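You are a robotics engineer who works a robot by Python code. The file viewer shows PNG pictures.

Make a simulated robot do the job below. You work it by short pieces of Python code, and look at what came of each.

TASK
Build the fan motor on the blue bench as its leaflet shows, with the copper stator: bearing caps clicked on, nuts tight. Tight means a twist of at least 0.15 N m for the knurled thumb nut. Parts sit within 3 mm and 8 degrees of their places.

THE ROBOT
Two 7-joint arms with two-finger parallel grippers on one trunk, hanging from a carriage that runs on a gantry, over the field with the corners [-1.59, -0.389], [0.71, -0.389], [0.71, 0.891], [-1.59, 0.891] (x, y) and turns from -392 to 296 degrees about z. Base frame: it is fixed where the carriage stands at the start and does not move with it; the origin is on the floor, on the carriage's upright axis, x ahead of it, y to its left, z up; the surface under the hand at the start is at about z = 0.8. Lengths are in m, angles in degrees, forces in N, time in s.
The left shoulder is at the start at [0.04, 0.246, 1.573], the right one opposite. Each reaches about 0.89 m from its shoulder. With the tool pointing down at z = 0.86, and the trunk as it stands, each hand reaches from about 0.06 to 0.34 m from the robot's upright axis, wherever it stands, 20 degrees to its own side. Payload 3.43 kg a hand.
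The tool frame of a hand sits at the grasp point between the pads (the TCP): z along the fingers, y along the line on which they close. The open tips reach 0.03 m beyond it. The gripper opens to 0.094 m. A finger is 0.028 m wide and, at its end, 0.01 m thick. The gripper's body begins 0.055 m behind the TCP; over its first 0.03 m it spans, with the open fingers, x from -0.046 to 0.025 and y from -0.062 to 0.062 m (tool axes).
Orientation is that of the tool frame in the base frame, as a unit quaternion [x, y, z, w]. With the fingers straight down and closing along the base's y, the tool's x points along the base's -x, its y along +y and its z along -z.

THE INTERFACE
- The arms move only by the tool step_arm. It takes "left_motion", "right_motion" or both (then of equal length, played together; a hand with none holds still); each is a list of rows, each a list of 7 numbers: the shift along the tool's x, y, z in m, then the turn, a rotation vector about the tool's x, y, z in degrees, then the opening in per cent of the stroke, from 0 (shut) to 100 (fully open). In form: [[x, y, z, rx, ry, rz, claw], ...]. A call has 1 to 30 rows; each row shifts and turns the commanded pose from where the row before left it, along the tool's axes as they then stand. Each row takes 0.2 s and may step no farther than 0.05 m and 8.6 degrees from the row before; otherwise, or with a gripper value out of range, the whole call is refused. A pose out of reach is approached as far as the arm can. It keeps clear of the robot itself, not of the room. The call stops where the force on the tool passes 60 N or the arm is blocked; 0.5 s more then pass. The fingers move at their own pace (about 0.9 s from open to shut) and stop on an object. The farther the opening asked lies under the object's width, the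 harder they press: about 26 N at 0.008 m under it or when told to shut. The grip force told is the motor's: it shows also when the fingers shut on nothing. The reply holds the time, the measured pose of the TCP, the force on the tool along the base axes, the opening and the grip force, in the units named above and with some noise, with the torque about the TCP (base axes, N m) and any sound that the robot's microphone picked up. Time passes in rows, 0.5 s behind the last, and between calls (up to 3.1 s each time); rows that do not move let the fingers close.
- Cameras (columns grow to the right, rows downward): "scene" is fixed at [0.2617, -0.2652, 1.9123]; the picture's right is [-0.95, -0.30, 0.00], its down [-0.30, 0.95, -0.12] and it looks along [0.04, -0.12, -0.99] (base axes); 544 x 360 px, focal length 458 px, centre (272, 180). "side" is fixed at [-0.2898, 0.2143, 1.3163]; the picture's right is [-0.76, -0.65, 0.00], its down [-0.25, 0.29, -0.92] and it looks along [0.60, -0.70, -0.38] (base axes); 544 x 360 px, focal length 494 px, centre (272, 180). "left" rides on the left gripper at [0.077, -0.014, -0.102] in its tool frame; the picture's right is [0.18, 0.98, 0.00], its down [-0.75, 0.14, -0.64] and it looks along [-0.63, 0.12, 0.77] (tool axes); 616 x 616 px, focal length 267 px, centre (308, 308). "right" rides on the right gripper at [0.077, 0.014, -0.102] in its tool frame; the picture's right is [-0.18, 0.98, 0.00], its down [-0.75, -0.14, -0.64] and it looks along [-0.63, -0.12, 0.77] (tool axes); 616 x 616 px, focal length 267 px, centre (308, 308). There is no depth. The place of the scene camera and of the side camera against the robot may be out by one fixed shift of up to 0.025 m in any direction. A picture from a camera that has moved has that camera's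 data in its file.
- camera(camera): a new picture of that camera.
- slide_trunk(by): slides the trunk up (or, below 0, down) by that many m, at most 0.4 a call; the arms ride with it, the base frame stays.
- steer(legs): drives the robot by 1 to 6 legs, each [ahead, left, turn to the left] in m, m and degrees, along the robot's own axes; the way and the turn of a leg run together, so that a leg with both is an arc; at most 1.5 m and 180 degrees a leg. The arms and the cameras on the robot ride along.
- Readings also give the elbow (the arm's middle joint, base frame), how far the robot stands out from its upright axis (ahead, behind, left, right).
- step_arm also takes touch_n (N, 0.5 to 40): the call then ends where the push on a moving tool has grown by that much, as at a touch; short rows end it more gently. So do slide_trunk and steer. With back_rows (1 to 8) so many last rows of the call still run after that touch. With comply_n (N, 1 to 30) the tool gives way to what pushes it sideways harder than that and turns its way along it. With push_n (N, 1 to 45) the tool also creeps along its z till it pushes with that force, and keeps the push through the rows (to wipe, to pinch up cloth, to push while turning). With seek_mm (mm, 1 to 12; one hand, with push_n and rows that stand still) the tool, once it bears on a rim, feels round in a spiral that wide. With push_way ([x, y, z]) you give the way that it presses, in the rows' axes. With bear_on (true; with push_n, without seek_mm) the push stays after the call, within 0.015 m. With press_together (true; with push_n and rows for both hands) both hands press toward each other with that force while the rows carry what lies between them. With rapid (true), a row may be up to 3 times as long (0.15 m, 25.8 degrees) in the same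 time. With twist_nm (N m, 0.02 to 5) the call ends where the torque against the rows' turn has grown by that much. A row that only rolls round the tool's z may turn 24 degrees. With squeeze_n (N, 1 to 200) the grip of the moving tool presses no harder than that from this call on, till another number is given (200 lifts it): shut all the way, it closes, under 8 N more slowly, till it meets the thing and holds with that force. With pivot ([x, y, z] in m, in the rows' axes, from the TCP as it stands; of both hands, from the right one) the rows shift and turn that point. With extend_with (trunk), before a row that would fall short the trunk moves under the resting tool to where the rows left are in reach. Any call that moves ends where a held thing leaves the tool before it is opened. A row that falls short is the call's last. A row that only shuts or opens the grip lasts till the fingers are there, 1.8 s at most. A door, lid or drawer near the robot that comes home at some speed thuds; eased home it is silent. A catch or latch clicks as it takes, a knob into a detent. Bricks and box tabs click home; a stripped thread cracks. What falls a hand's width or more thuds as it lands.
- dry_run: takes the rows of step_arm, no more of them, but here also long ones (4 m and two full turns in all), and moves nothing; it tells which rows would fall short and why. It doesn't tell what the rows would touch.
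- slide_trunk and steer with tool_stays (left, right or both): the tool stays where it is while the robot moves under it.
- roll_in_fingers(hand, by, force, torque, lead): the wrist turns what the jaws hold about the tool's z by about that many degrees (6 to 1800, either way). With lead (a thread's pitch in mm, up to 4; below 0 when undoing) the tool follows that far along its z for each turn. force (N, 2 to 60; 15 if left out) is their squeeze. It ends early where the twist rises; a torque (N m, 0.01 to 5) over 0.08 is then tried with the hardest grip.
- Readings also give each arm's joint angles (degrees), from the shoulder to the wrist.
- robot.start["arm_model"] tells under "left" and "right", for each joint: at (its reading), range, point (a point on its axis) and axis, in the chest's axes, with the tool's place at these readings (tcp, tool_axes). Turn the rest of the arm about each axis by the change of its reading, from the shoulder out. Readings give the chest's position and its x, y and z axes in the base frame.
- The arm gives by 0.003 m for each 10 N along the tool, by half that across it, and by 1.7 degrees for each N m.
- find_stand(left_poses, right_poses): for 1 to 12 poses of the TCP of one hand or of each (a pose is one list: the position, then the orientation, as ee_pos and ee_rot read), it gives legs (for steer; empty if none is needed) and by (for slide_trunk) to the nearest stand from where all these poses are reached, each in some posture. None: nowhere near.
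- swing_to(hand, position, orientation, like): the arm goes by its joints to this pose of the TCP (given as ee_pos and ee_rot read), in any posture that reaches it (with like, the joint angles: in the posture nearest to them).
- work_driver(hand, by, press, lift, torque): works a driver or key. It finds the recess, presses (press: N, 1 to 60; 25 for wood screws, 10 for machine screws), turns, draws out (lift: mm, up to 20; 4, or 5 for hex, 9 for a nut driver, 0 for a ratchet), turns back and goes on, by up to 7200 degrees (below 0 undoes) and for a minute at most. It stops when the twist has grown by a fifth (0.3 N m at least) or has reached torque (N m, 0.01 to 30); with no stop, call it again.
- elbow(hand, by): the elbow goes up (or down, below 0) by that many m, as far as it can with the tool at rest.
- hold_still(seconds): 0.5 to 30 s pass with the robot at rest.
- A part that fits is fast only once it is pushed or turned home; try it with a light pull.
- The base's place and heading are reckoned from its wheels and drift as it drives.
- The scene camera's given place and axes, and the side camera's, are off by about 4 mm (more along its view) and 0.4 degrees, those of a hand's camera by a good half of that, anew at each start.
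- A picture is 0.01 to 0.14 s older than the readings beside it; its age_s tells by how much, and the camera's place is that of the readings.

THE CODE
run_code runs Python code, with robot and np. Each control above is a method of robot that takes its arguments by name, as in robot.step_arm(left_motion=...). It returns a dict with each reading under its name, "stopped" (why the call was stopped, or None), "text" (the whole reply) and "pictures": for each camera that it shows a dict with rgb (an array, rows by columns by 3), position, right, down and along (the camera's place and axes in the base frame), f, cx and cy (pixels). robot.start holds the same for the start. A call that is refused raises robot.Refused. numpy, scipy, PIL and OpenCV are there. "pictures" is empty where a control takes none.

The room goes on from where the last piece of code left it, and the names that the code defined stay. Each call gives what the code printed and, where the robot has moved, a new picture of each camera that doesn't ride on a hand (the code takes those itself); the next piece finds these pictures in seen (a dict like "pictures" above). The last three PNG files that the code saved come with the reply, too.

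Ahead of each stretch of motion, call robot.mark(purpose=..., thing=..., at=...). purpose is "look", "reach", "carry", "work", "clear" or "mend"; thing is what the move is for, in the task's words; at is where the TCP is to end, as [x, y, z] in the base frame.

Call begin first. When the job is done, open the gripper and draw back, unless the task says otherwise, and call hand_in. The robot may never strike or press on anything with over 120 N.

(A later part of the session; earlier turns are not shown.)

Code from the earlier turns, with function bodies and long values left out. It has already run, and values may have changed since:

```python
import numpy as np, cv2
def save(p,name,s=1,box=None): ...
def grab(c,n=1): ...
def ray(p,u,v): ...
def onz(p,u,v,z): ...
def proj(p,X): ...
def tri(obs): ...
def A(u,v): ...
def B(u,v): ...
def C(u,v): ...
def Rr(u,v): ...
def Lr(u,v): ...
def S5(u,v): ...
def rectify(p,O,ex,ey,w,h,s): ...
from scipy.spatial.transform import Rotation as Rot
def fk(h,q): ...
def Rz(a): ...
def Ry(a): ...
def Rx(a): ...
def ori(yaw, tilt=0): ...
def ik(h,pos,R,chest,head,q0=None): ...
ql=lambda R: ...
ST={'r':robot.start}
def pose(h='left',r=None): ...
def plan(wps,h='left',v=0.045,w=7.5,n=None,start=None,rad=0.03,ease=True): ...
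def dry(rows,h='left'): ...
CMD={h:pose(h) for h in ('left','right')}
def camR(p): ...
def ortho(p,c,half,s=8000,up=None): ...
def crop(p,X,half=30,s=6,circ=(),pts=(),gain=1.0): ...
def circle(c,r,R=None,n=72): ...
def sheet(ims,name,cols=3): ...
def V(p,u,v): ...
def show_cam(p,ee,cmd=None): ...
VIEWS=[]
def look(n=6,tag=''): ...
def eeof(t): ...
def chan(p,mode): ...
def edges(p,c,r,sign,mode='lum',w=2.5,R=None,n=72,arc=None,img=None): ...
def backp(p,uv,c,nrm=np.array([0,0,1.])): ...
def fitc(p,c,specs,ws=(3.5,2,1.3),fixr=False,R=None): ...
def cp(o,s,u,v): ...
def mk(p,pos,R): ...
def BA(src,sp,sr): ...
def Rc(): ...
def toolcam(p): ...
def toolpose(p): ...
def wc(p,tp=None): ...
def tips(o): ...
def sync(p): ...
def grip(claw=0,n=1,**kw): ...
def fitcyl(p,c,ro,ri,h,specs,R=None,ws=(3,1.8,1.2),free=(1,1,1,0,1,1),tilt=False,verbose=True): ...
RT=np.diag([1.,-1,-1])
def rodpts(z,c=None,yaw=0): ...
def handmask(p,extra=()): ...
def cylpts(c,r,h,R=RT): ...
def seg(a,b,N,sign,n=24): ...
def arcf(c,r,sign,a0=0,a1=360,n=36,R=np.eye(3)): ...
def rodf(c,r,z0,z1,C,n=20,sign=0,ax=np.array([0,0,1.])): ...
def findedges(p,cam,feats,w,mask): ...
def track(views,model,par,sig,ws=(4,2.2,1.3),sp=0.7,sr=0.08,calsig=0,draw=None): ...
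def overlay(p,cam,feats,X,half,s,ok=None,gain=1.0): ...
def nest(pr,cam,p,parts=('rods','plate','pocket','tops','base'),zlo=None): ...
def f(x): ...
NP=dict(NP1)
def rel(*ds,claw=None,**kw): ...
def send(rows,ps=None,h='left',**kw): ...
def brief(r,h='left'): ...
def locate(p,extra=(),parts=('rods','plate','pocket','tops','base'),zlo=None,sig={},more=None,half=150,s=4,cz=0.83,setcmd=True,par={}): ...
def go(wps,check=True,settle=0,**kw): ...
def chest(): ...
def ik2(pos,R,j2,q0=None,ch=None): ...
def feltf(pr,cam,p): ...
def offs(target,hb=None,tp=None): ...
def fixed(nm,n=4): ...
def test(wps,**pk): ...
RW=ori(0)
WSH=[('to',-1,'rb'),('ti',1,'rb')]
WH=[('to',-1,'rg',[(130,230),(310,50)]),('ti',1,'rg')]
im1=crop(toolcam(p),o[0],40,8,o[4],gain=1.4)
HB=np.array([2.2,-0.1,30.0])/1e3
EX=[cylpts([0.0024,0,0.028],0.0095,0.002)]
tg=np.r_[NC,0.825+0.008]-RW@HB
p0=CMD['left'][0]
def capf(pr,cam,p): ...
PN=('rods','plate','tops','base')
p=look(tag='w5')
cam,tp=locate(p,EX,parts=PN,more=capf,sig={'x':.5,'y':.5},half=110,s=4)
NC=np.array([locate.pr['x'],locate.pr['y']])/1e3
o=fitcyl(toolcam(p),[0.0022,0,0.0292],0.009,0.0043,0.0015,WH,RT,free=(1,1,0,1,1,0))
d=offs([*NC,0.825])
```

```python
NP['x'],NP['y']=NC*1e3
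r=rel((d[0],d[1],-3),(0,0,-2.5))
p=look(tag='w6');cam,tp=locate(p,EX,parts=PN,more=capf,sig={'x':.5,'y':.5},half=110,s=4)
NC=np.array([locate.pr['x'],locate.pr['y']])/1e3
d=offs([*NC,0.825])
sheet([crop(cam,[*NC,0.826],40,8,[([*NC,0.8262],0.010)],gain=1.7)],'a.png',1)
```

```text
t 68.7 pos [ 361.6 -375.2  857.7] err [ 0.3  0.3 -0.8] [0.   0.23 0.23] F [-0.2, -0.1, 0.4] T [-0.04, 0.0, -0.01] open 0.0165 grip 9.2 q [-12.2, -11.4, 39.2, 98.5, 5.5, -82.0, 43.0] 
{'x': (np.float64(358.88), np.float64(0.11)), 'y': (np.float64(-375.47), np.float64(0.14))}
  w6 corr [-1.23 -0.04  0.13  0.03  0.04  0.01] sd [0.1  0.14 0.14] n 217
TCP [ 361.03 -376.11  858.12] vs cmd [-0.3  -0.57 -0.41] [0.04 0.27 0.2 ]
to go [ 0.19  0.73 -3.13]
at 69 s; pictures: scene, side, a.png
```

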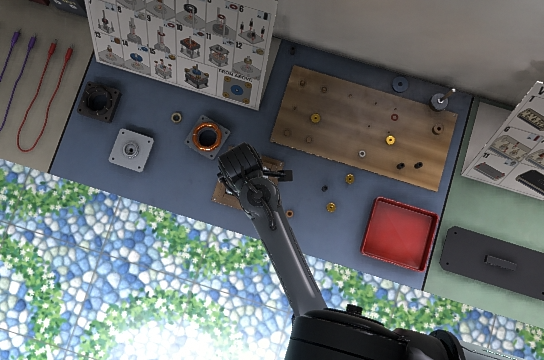

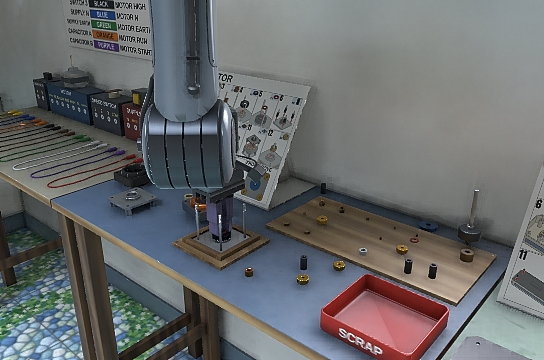

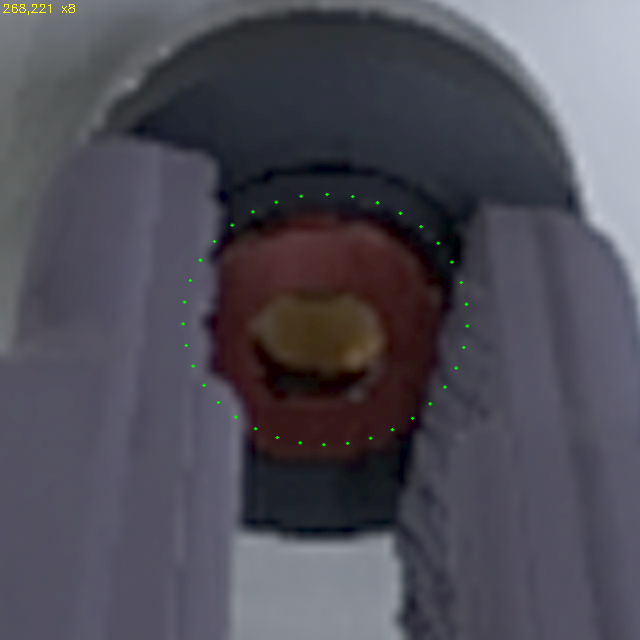

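```python
r=rel((0.1,0.55,-0.6),(0,0,-1),(0,0,-1),(0,0,-1),(0,0,-1),touch_n=2.5)
p=look(tag='w7');cam,tp=locate(p,EX,parts=PN,more=capf,sig={'x':.5,'y':.5},half=110,s=4)
NC=np.array([locate.pr['x'],locate.pr['y']])/1e3
o=fitcyl(toolcam(p),[0.0022,0,0.0292],0.009,0.0043,0.0015,WH,RT,free=(1,1,0,1,1,0))
d=offs([*NC,0.825])
sheet([crop(cam,[*NC,0.826],40,8,[([*NC,0.8262],0.010)],gain=1.7)],'a.png',1)
```

```text
t 69.9 pos [ 361.8 -377.   856.9] err [0. 0. 0.] [0.11 0.23 0.23] F [1.0, 0.3, 0.5] T [-0.01, 0.0, 0.0] open 0.0167 grip 10.0 q [-12.3, -11.4, 39.1, 98.5, 5.6, -82.0, 43.0] STOP
   > stopped in row 4 (left hand): the force on the tool changed by as much as was asked; the commanded pose now lies on the row's line, as far along as the tool got
{'x': (np.float64(359.69), np.float64(0.15)), 'y': (np.float64(-375.58), np.float64(0.15))}
  w7 corr [-1.11  1.08 -0.27  0.02  0.05 -0.01] sd [0.14 0.14 0.14] n 207
TCP [ 361.3  -375.44  857.99] vs cmd [-0.5   1.56  1.09] [0.12 0.28 0.25]
cyl c [ 0.22  0.09 29.2 ] OD 19.09 ID 9.37 h 1.5 tilt [0. 0.] res px 0.35 [37, 69]
to go [ 0.74 -0.09 -3.  ]
at 70 s; pictures: scene, side, a.png
```

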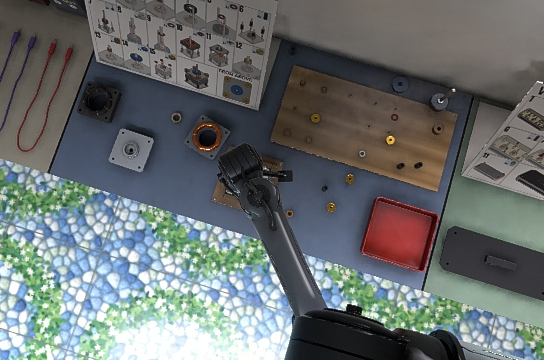

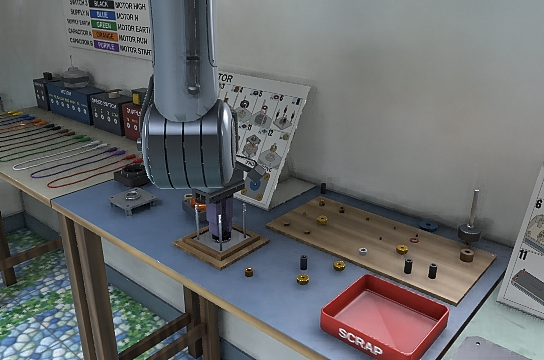

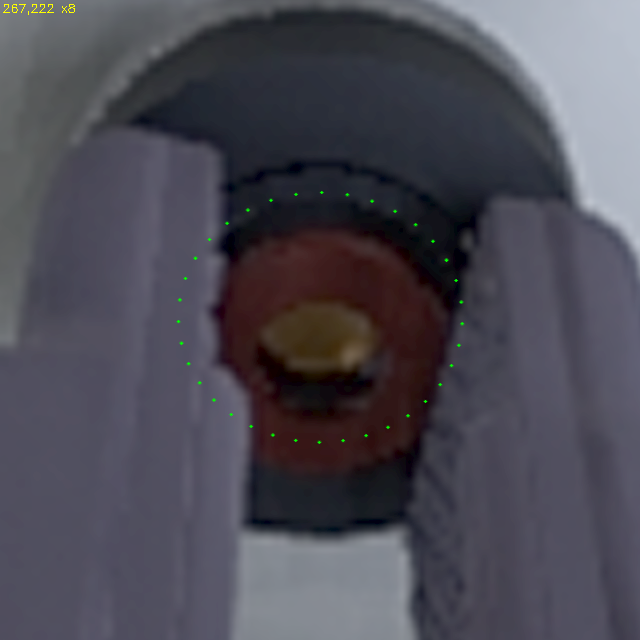

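```python
ims=[]
for q in VIEWS[-4:]:
    q2=dict(toolcam(q));ims.append(crop(q2,[0.002,0,0.029],36,10,[([0.002,0,0.029],0.009)],gain=1.9))
sheet(ims,'a.png',2)
sheet([locate.im],'b.png',1)
```

```text
at 70 s; pictures: a.png, b.png
```

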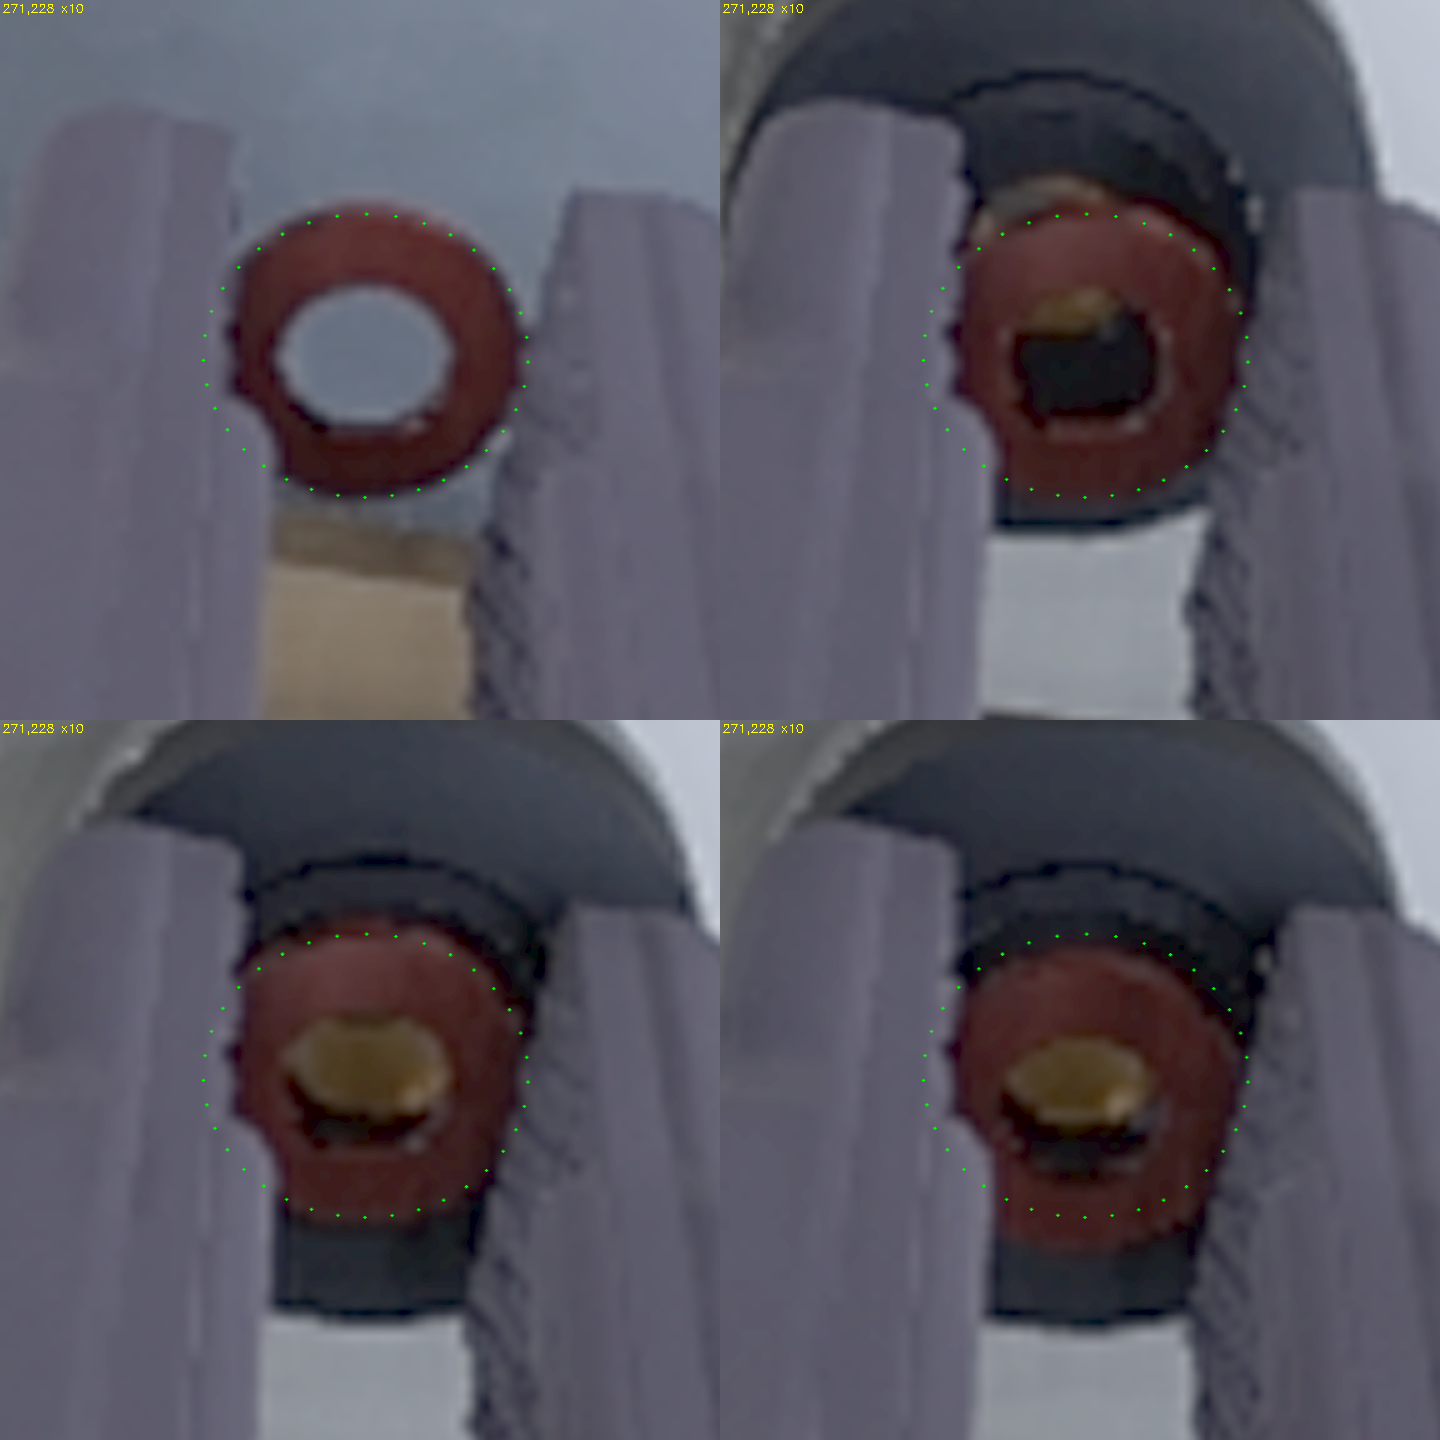

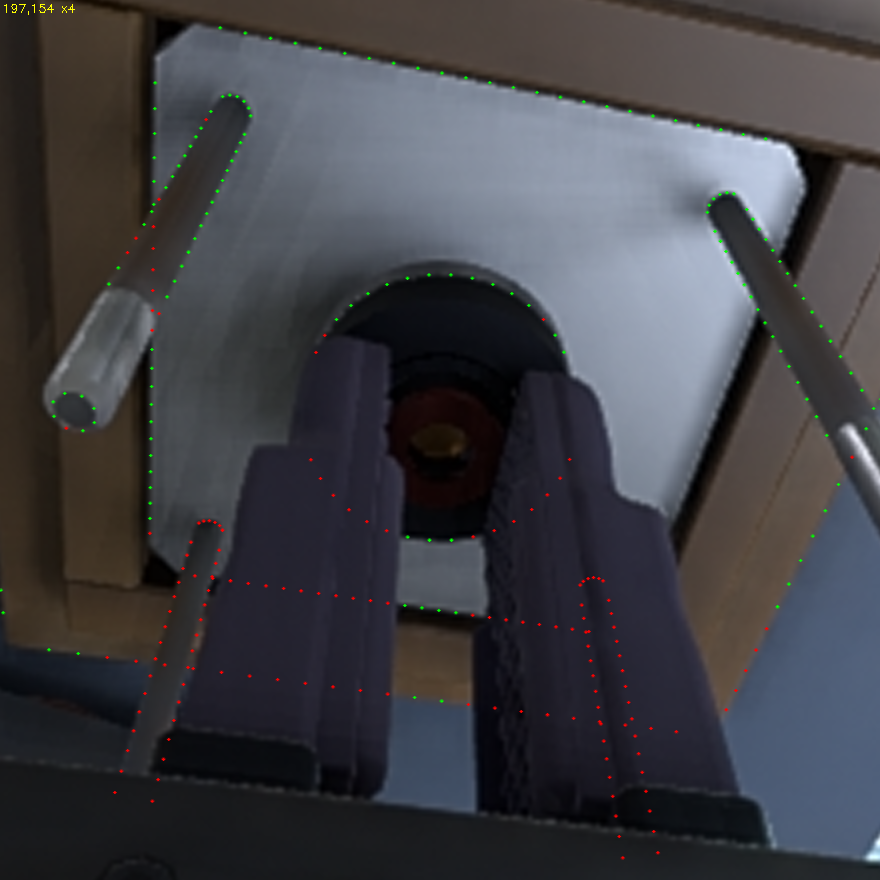

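```python
r=rel((-0.2,0,-0.6),(0,0,0),claw=[0,25])
robot.mark(purpose='clear',thing='red washer',at=[*NC,0.88])
p0=CMD['left'][0]
go([(p0+[0,0,0.022],RW,30)],v=0.015)
p=look(tag='w8');cam,tp=locate(p,parts=PN,more=capf,sig={'x':.7,'y':.5,'yaw':.5},half=110,s=4)
NC=np.array([locate.pr['x'],locate.pr['y']])/1e3
o=fitcyl(cam,[*NC,0.8262],0.009,0.0043,0.0015,[('to',-1,'rg'),('ti',1,'rb')],free=(1,1,0,1,1,0))
sheet([crop(cam,[*NC,0.826],36,10,[([*NC,0.8262],0.009)],gain=1.7),crop(cam,[*NC,0.826],36,10,gain=1.7)],'a.png',2)
```

```text
t 71.4 pos [ 361.  -374.9  856.2] err [-0.1  0.5 -1.2] [0.   0.23 0.23] F [0.2, -0.4, 0.1] T [0.0, 0.0, 0.0] open 0.0238 grip 0.5 q [-12.3, -11.5, 39.2, 98.4, 5.5, -81.8, 42.9] 
t 72.8 pos [ 360.7 -376.3  879.1] err [-0.4 -0.9 -0.3] [0.   0.23 0.23] F [0.2, -0.4, 0.2] T [-0.01, -0.03, 0.01] open 0.0276 grip 0.1 q [-13.2, -11.5, 38.5, 102.5, 6.0, -85.2, 43.1] 
{'x': (np.float64(358.9), np.float64(0.12)), 'y': (np.float64(-375.3), np.float64(0.16)), 'yaw': (np.float64(0.13), np.float64(0.13))}
  w8 corr [-0.78  0.65 -0.16  0.02  0.02  0.01] sd [0.12 0.16 0.18] n 229
TCP [ 360.36 -375.54  879.06] vs cmd [-0.73 -0.1  -0.33] [0.04 0.23 0.21]
cyl c [ 359.72 -375.14  826.2 ] OD 18.71 ID 9.07 h 1.5 tilt [0. 0.] res px 0.14 [72, 72]
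at 73 s; pictures: scene, side, a.png
```

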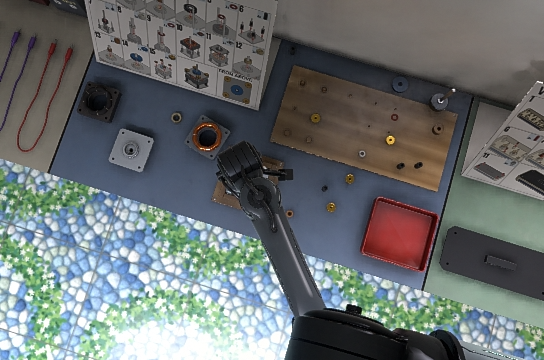

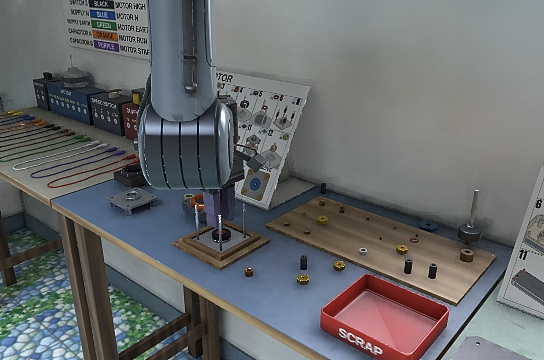

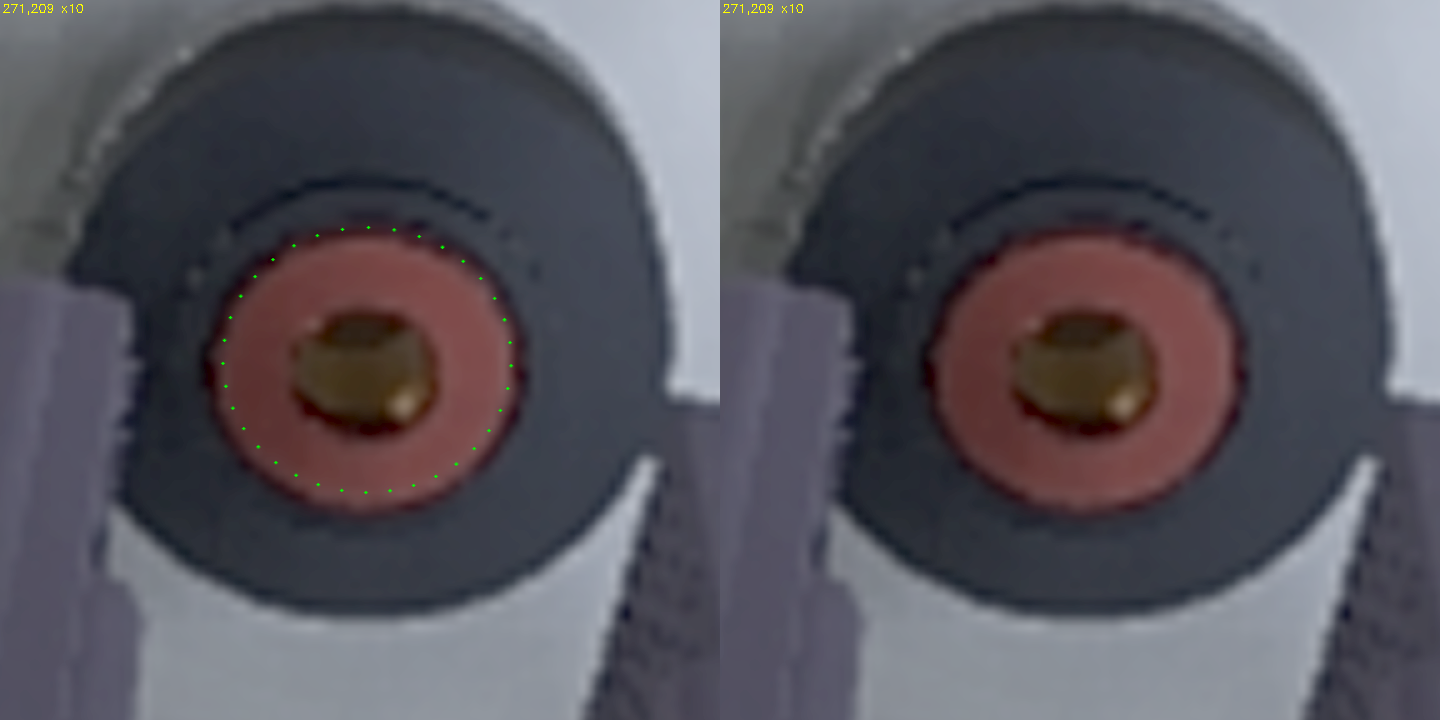

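```python
NP['x'],NP['y']=NC*1e3
p0=CMD['left'][0];s1=np.array([0.1796,-0.412])
ROD=lambda sx,sy:NC+Rz(NP['yaw'])[:2,:2]@np.array([sx,sy])*0.033
for yw in (0,-45,-90):
  for sx,sy in ((-1,1),(1,1)):
    print(yw,sx,sy,end=' ')
    test([([p0[0],p0[1],0.945],RW),([*s1,0.945],ori(yw)),([*s1,0.85],None),([*s1,0.96],None),([*ROD(sx,sy),0.96],None),([*ROD(sx,sy),0.856],None)],v=0.048,w=8.4,ease=False)
```

```text
0 -1 1 16 left hand would fall short: row 16 (row 16: the arm would meet the robot's body; short by 0.043 m and 0.0 degrees; another posture of the arm reaches the last pose; with 
0 1 1 17 left hand would fall short: row 17 (row 17: the arm would meet the robot's body; short by 0.022 m and 0.0 degrees; another posture of the arm reaches the last pose; with 
-45 -1 1 17 left hand would fall short: row 17 (row 17: the arm would meet the robot's body; short by 0.048 m and 0.0 degrees; another posture of the arm reaches the last pose; with 
-45 1 1 18 left hand would fall short: row 18 (row 18: the arm would meet the robot's body; short by 0.022 m and 0.0 degrees; another posture of the arm reaches the last pose; with 
-90 -1 1 22 every row is in reach
-90 1 1 24 every row is in reach
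at 73 s; pictures: scene, side
```

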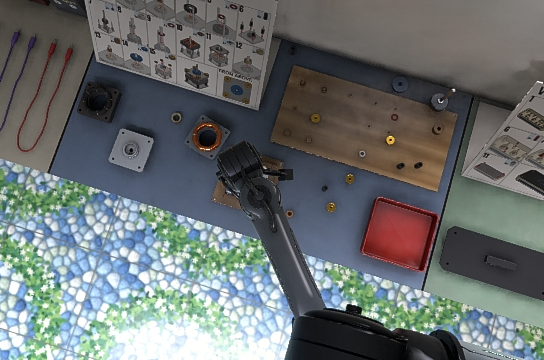

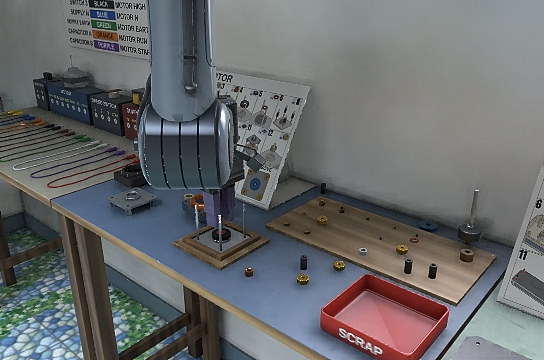

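```python
robot.mark(purpose='reach',thing='spacer',at=[*s1,0.843])
go([([p0[0],p0[1],0.945],RW,30),([s1[0]+0.025,s1[1]-0.058,0.94],RW,28)],v=0.045)
r0=ST['r'];pb=pose()[0]
r=robot.steer(legs=[[-0.058,-0.026,0]]);ST['r']=r
dh=r['robot x, y, heading'][2]-r0['robot x, y, heading'][2];print(r['robot x, y, heading'],r0['robot x, y, heading'],r['chest position'])
CMD['left']=(pose()[0],Rz(dh)@CMD['left'][1]);brief(r)
p=look(tag='s1a');cam=wc(p)
sheet([overlay(p,cam,nest(NP,cam,p,PN),[*NC,0.84],70,5),p['rgb']],'a.png',2)
```

```text
t 74.9 pos [ 204.5 -471.8  940.3] err [-0.1 -1.8  0.3] [ 0.23 -0.23 -0.23] F [-0.4, 0.8, 0.0] T [0.01, -0.02, -0.02] open 0.0266 grip 0.0 q [-13.7, 1.6, 0.2, 109.2, 13.4, -95.8, 75.4] 
[-0.1017, -0.0696, -88.7] [-0.0781, -0.1272, -88.9] [-0.1025, -0.0724, 1.4645]
t 76.1 pos [ 178.2 -415.3  939.9] err [0. 0. 0.] [ 0.23 -0.23 -0.54] F [-0.2, -0.4, 1.1] T [0.02, 0.0, 0.02] open 0.0266 grip 0.0 q [-13.7, 1.4, 0.3, 109.1, 13.4, -95.8, 75.2]
at 76 s; pictures: scene, side, a.png
```

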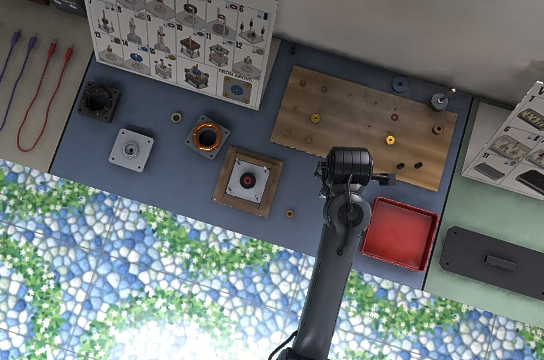

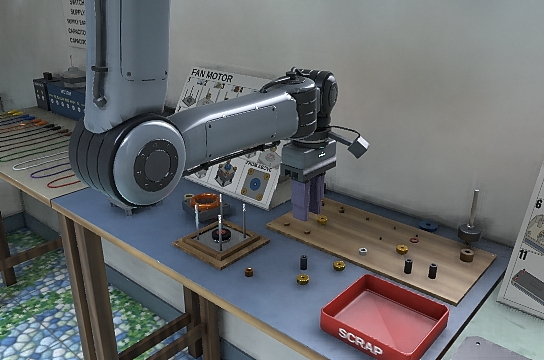

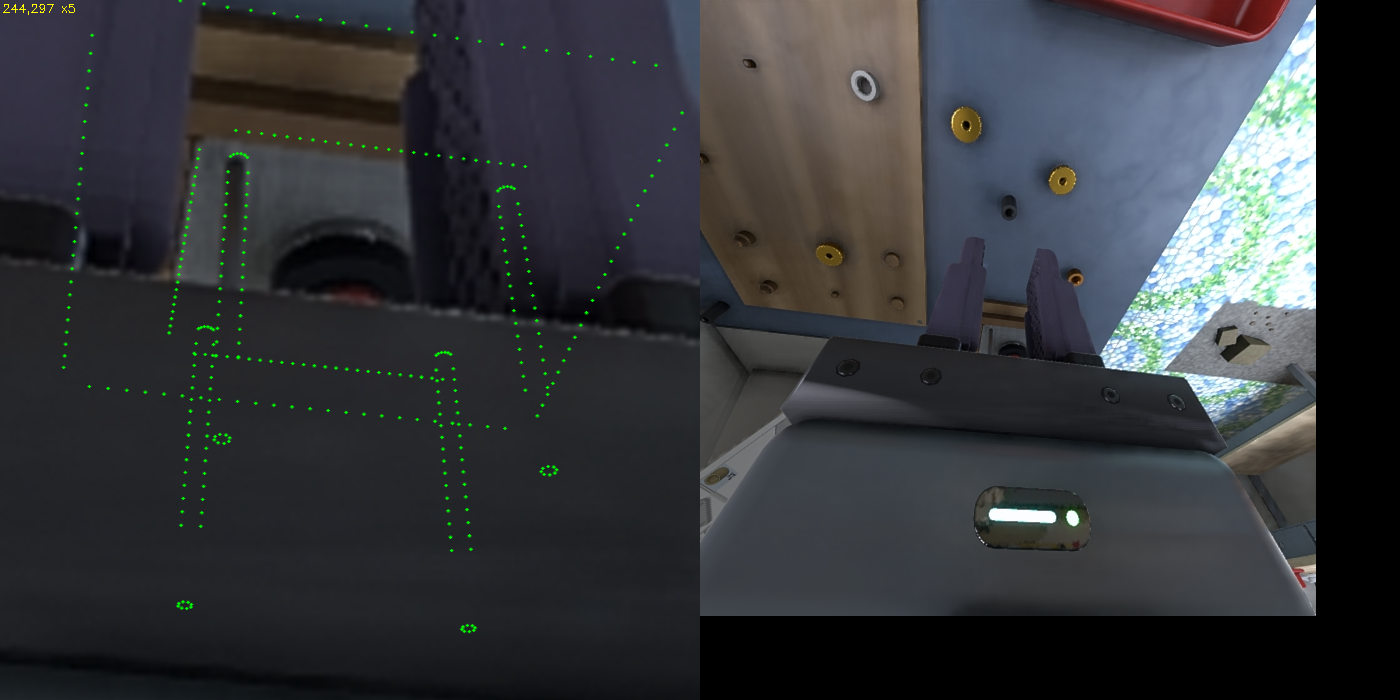

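```python
tp=toolpose(p);CMD['left']=tp
SPW=lambda a:[('to',1,'b',[(a+100,a+260)]),('bo',1,'b',[(a-80,a+80)]),('ti',1,'b')]
o=fitcyl(cam,[*s1,0.825],0.006,0.003,0.025,SPW(180),free=(1,1,0,1,1,1));im0=crop(cam,o[0],24,12,o[4],gain=1.6)
go([([o[0][0],o[0][1],0.89],RW,26),([o[0][0],o[0][1],0.843],RW,26)],v=0.035)
p=look(tag='s1b');cam=wc(p);tp=toolpose(p);print(np.round(tp[0]*1e3,1))
c_=tp[1].T@(o[0]-tp[0])
o=fitcyl(toolcam(p),c_,0.006,0.003,0.025,SPW(0),RT,free=(1,1,0,1,1,1),ws=(5,3,1.5))
sheet([im0,crop(toolcam(p),[0,0,0.028],36,8,o[4],gain=1.6)],'a.png',2)
```

```text
cyl c [ 180.24 -413.52  825.  ] OD 13.3 ID 6.33 h 22.2 tilt [0. 0.] res px 0.11 [33, 33, 72]
t 77.5 pos [ 180.6 -411.6  843.6] err [0.4 1.9 0.6] [ 0.34 -0.23 -0.23] F [1.1, 0.0, -0.1] T [0.0, -0.01, -0.01] open 0.0259 grip 0.1 q [-11.7, -2.9, 4.4, 92.1, 12.3, -80.3, 71.5] 
[ 181.3 -412.7  843.7]
cyl c [ 1.04 -0.41 18.66] OD 13.14 ID 5.88 h 23.6 tilt [0. 0.] res px 0.13 [33, 26, 52]
at 78 s; pictures: scene, side, a.png
```

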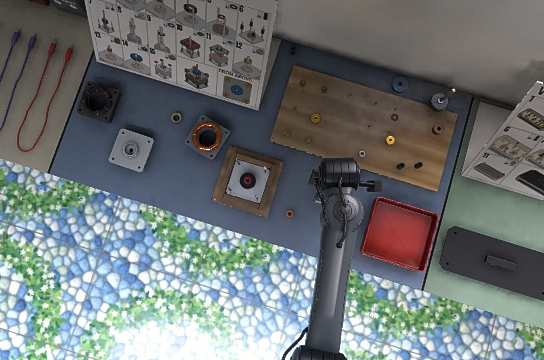

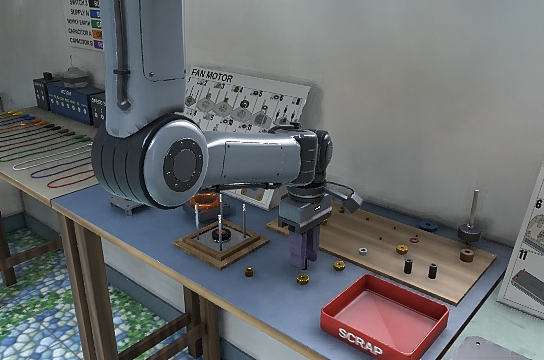

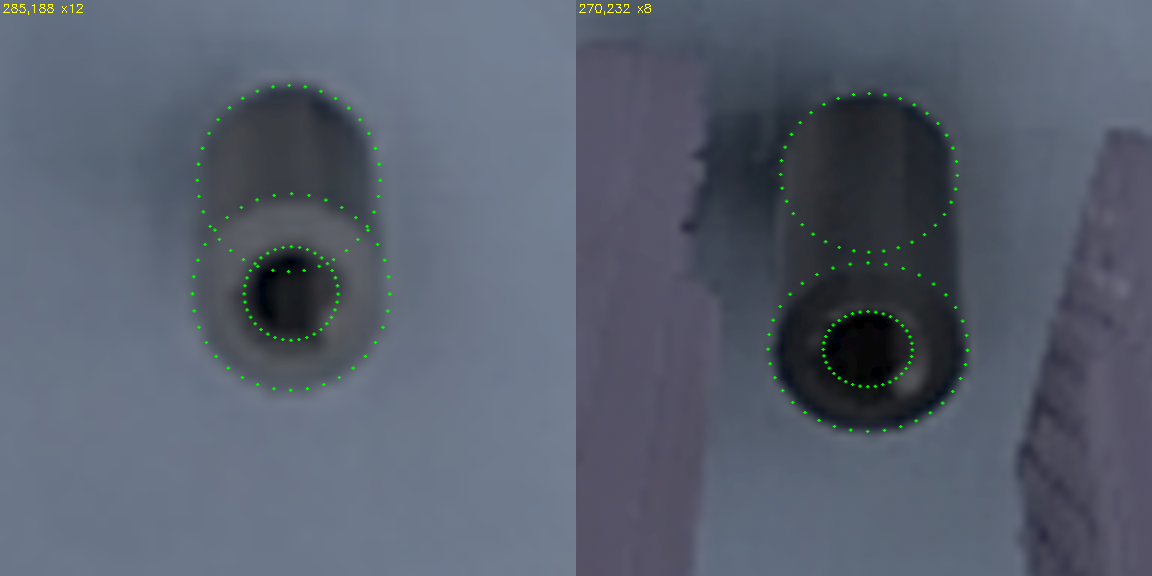

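```python
def spacer_in_hand(p,ztop,R=RT,c0=None):
    c0=np.array([0.0005,-0.0002,ztop]) if c0 is None else c0
    o=fitcyl(toolcam(p),c0,0.0065,0.003,0.024,[('to',1,'b',[(140,220)]),('bo',1,'b',[(290,70)])],R,free=(1,1,0,0,0,1),ws=(4,2,1.3))
    return o
def place_look(tag,sxy,EX,more=capf,zlo=None,sig={'x':.7,'y':.7,'yaw':.6},parts=PN):
    global NC
    p=look(tag=tag);cam,tp=locate(p,EX,parts=parts,more=more,sig=sig,zlo=zlo,half=120,s=3,cz=0.85)
    for k in sig: NP[k]=locate.pr[k]
    NC=np.array([NP['x'],NP['y']])/1e3
    T_=np.r_[ROD(*sxy),NP['zt']/1e3];d=offs(T_)
    cb=tp[0]+tp[1]@HB
    im=crop(cam,T_,40,9,[(T_,0.0015),(cb,0.0065)],gain=1.5)
    sheet([locate.im,im],'a.png',2);return d
CMD['left']=(tp[0],CMD['left'][1])
grip(0,squeeze_n=14)
p=look(tag='s1c');zb=toolpose(p)[0][2]-0.800
o=spacer_in_hand(p,zb-0.024);HB=np.array([o[0][0],-0.0002,zb]);print(HB)
EX=[cylpts(o[0],0.007,0.025)]
sxy=(1,1);tg=np.r_[ROD(*sxy),0.8896+0.007]-RW@HB;p0=CMD['left'][0]
robot.mark(purpose='carry',thing='spacer',at=[*map(float,tg[:2]),0.857])
go([([p0[0],p0[1],0.955],RW),([tg[0],tg[1],0.955],RW),(tg,RW)],v=0.045,rad=0.05)
d=place_look('s1d',sxy,EX)
```

```text
t 78.7 pos [ 180.5 -411.5  843.6] err [-0.8  1.2 -0.1] [ 0.23 -0.11  0.34] F [-0.1, 0.2, -0.9] T [0.0, -0.02, -0.01] open 0.0124 grip 13.7 q [-11.7, -2.9, 4.4, 92.1, 12.5, -80.2, 71.8] 
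cyl c [-0.03 -0.14 19.88] OD 13.0 ID 6.0 h 24.65 tilt [0. 0.] res px 0.07 [11, 27]
[-2.59057833e-05 -2.00000000e-04  4.38843697e-02]
t 81.1 pos [ 386.9 -342.9  941.7] err [-4.9 -0.8  1.2] [ 0.11 -0.11 -0.11] F [0.4, -0.2, 0.1] T [0.02, -0.02, -0.01] open 0.0124 grip 13.2 q [-7.8, -5.0, 40.5, 105.1, 10.9, -96.0, 37.0] 
{'x': (np.float64(359.52), np.float64(0.12)), 'y': (np.float64(-375.38), np.float64(0.15)), 'yaw': (np.float64(0.14), np.float64(0.11))}
  s1d corr [-0.56 -0.06 -0.24  0.01  0.01 -0.  ] sd [0.17 0.2  0.22] n 344
TCP [ 387.35 -342.87  940.86] vs cmd [-4.5  -0.8   0.38] [ 0.12 -0.07 -0.14]
to go [ 5.01  0.68 -7.34]
at 81 s; pictures: scene, side, a.png
```

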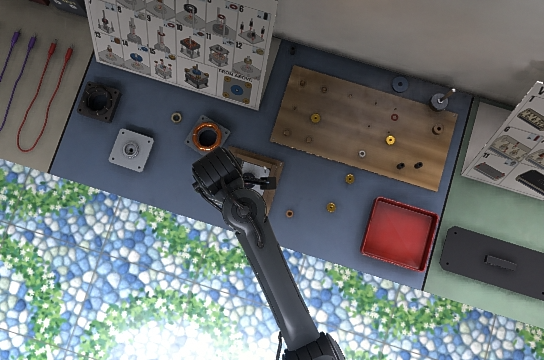

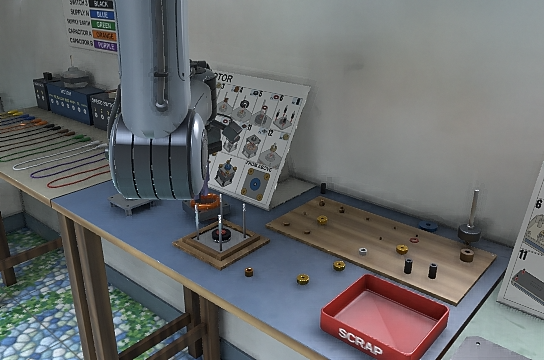

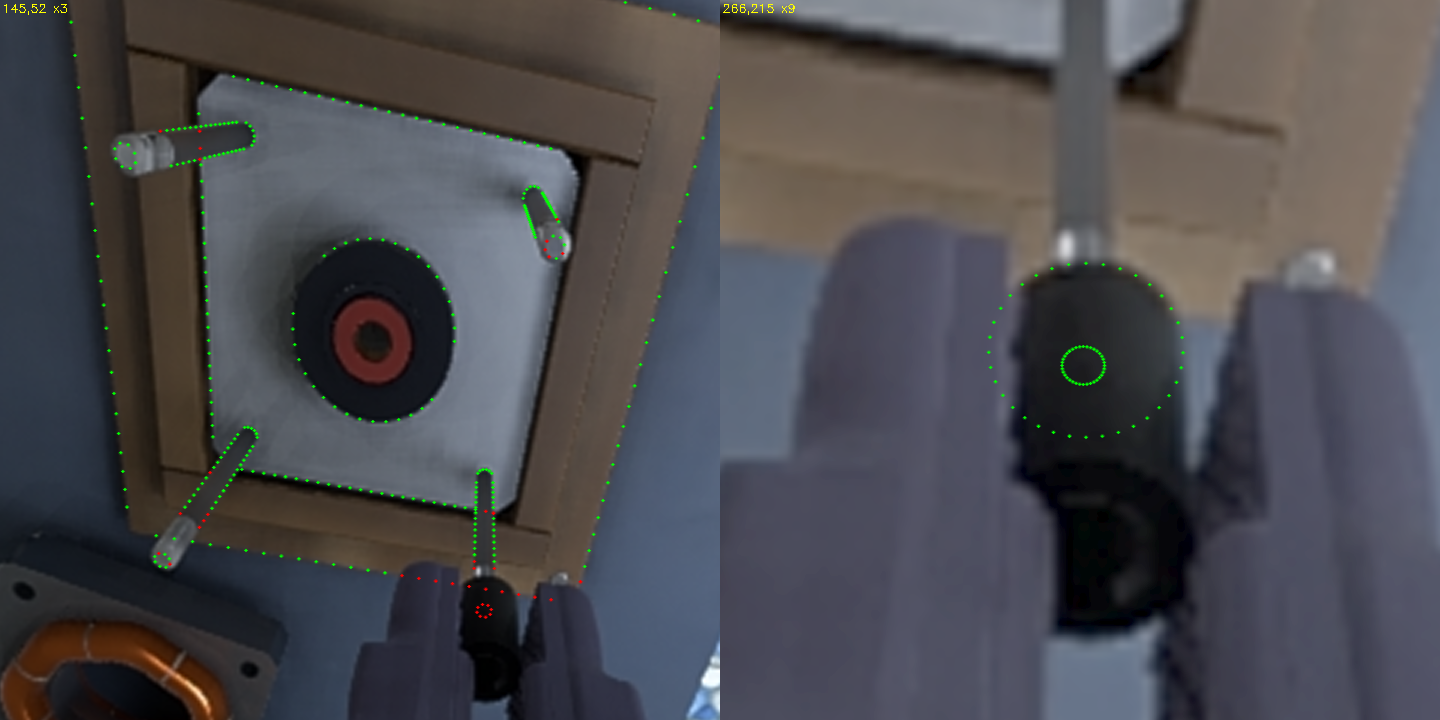

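```python
r=rel((d[0]*0.6,d[1]*0.6,-2.5),(d[0]*0.4,d[1]*0.4,-2))
d=place_look('s1e',sxy,EX)
```

```text
t 81.7 pos [ 394.5 -342.1  934.6] err [ 2.1  0.1 -1.8] [-0.   -0.11 -0.11] F [-0.5, -0.9, -0.1] T [0.01, 0.0, 0.01] open 0.0124 grip 13.0 q [-7.0, -4.8, 41.7, 103.6, 10.7, -95.2, 36.1] 
{'x': (np.float64(359.49), np.float64(0.13)), 'y': (np.float64(-375.35), np.float64(0.14)), 'yaw': (np.float64(0.06), np.float64(0.1))}
  s1e corr [-0.7   0.39  0.17  0.02  0.02  0.  ] sd [0.17 0.19 0.2 ] n 346
TCP [ 393.94 -342.23  935.79] vs cmd [ 1.59 -0.04 -0.57] [ 0.06 -0.08 -0.16]
to go [-1.58  0.06 -2.26]
at 82 s; pictures: scene, side, a.png
```

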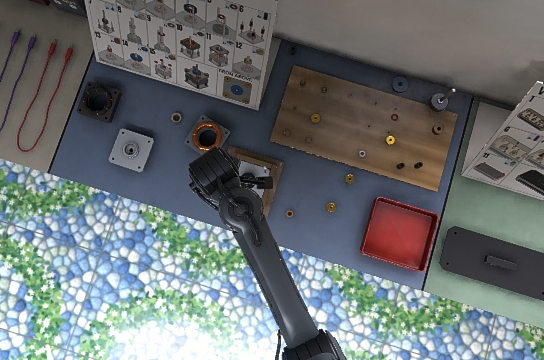

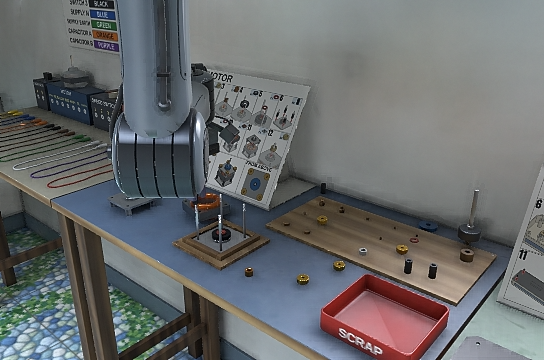

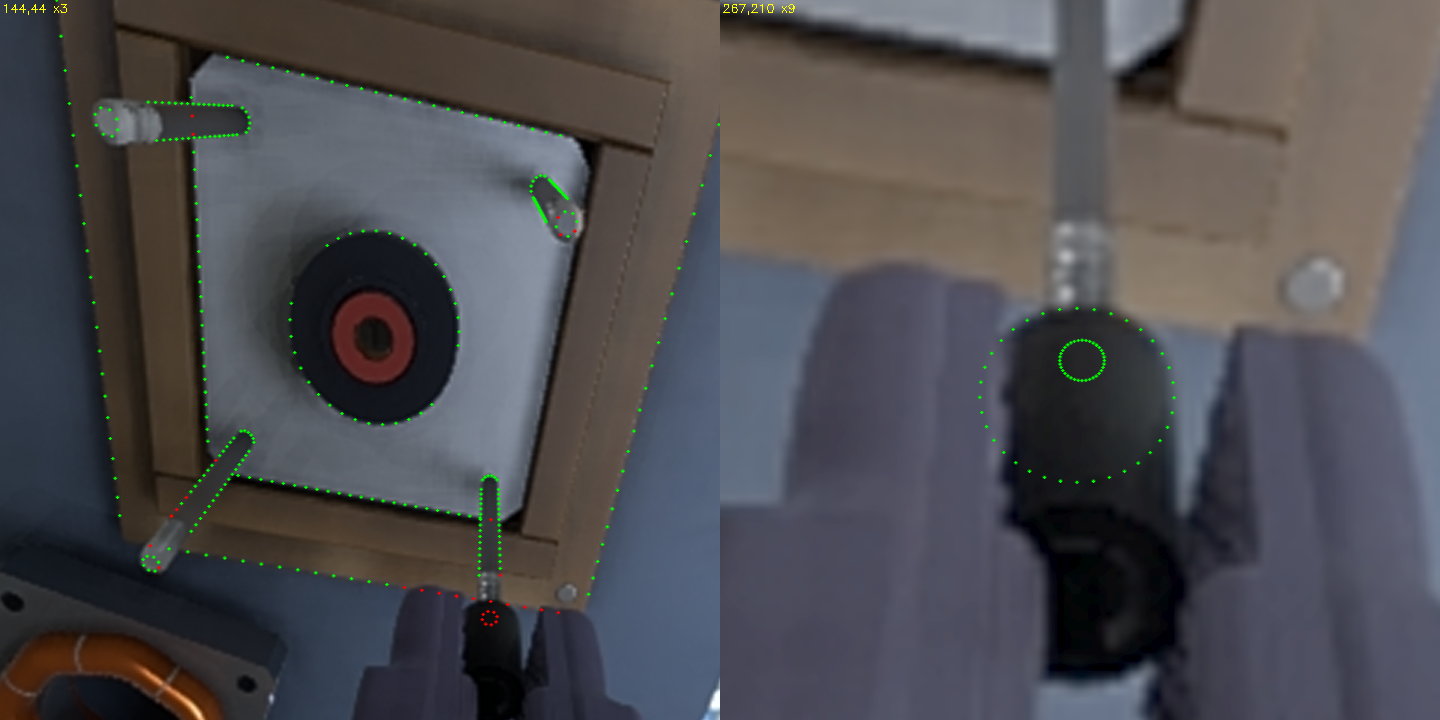

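```python
r=rel((d[0]*0.9,d[1],-0.5),(0,0,-1.5),(0,0,-2),(0,0,-2),(0,0,-3),(0,0,-4),touch_n=4)
d=place_look('s1f',sxy,EX)
```

```text
t 83.3 pos [ 392.3 -341.2  922.1] err [-0.2  1.  -0.7] [ 0.11 -0.11 -0.11] F [0.4, -0.4, 0.6] T [-0.04, 0.01, 0.0] open 0.0124 grip 13.4 q [-6.9, -5.3, 41.9, 101.6, 10.7, -92.9, 35.8] 
{'x': (np.float64(359.5), np.float64(0.13)), 'y': (np.float64(-375.28), np.float64(0.15)), 'yaw': (np.float64(0.06), np.float64(0.1))}
  s1f corr [-0.45  0.35 -0.15  0.02  0.01  0.01] sd [0.17 0.19 0.19] n 333
TCP [ 392.54 -341.5   921.68] vs cmd [ 0.02  0.66 -1.11] [ 0.06 -0.11 -0.17]
to go [-0.18 -0.59 11.85]
at 83 s; pictures: scene, side, a.png
```

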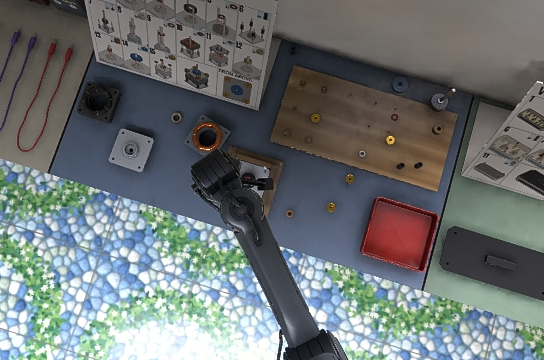

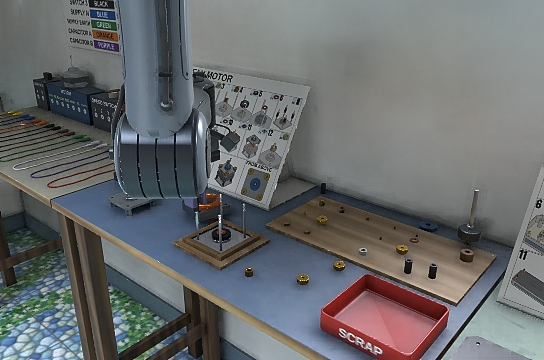

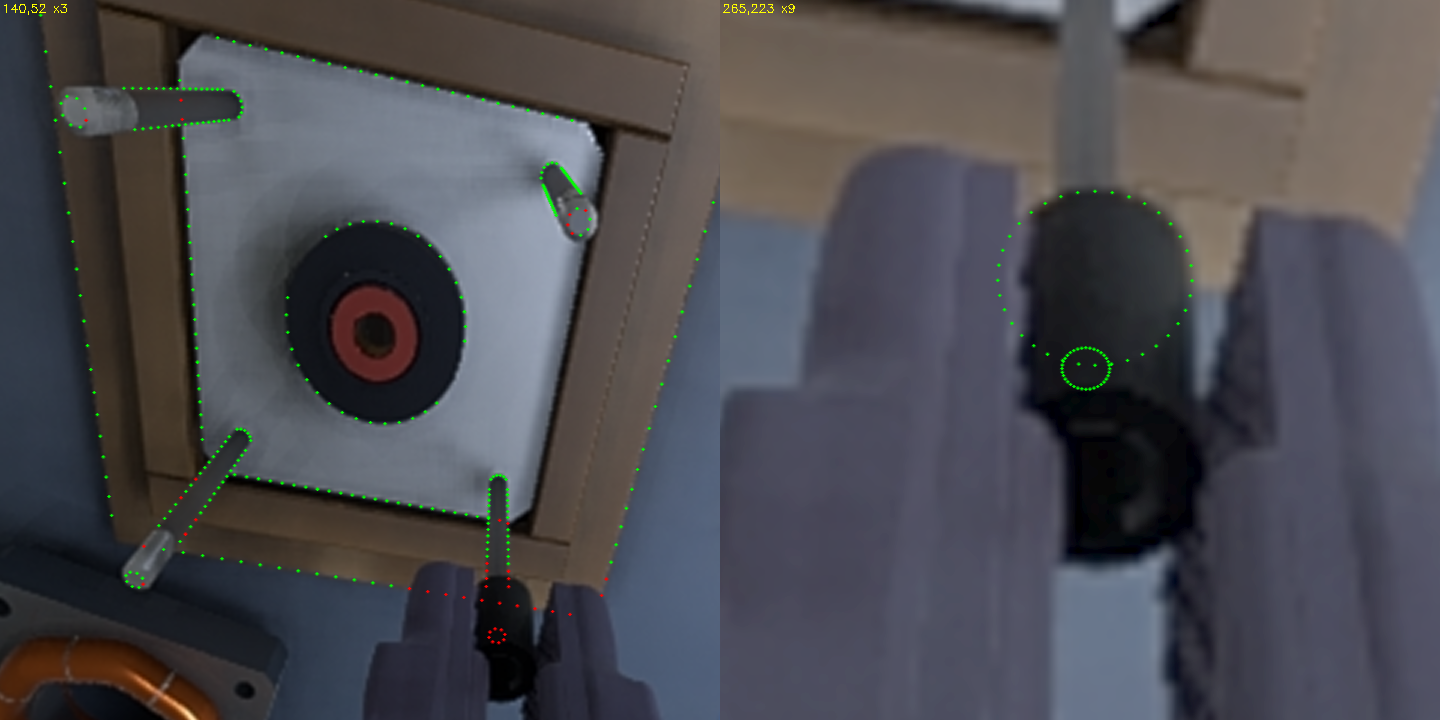

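```python
def slide_down(d,dist,n=None,**kw):
    n=n or int(np.ceil(dist/5))
    return rel(*([(d[0],d[1],-dist/n)]+[(0,0,-dist/n)]*(n-1)),**kw)
cb=(CMD['left'][0]+CMD['left'][1]@HB)[2]*1e3
r=slide_down(d*0.8,cb-NP['zp']-2.5,touch_n=6)
robot.mark(purpose='clear',thing='spacer',at=[*map(float,ROD(*sxy)),0.95])
grip(25)
p=look(tag='s1g');cam,tp=locate(p,[cylpts([0,0,0.02],0.008,0.028)],parts=PN,more=capf,sig={'x':.7,'y':.7,'yaw':.6},half=150,s=3)
T_=np.r_[ROD(*sxy),NP['zp']/1e3]
sheet([locate.im,crop(cam,T_+[0,0,0.012],40,9,[(T_,0.0065),(T_+[0,0,0.024],0.0065)],gain=1.5)],'a.png',2)
```

```text
t 86.4 pos [ 392.6 -342.1  860.3] err [ 0.2 -0.1  1.1] [-0.   -0.11 -0.11] F [0.5, -0.7, 0.2] T [0.03, -0.04, 0.0] open 0.0124 grip 12.6 q [-4.5, -5.9, 44.0, 90.6, 10.0, -83.1, 34.4] 
t 87.2 pos [ 392.7 -342.   860.3] err [ 0.3 -0.   1.1] [ 0.11 -0.11 -0.11] F [0.2, -0.2, -1.4] T [0.0, 0.02, -0.03] open 0.0231 grip 0.0 q [-4.5, -5.9, 44.0, 90.6, 10.0, -83.1, 34.4] 
{'x': (np.float64(359.6), np.float64(0.17)), 'y': (np.float64(-375.09), np.float64(0.13)), 'yaw': (np.float64(0.12), np.float64(0.08))}
  s1g corr [-0.8   1.03 -0.18  0.03  0.03 -0.02] sd [0.17 0.13 0.11] n 284
TCP [ 392.85 -341.42  860.25] vs cmd [0.46 0.56 1.09] [ 0.11 -0.08 -0.14]
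at 87 s; pictures: scene, side, a.png
```

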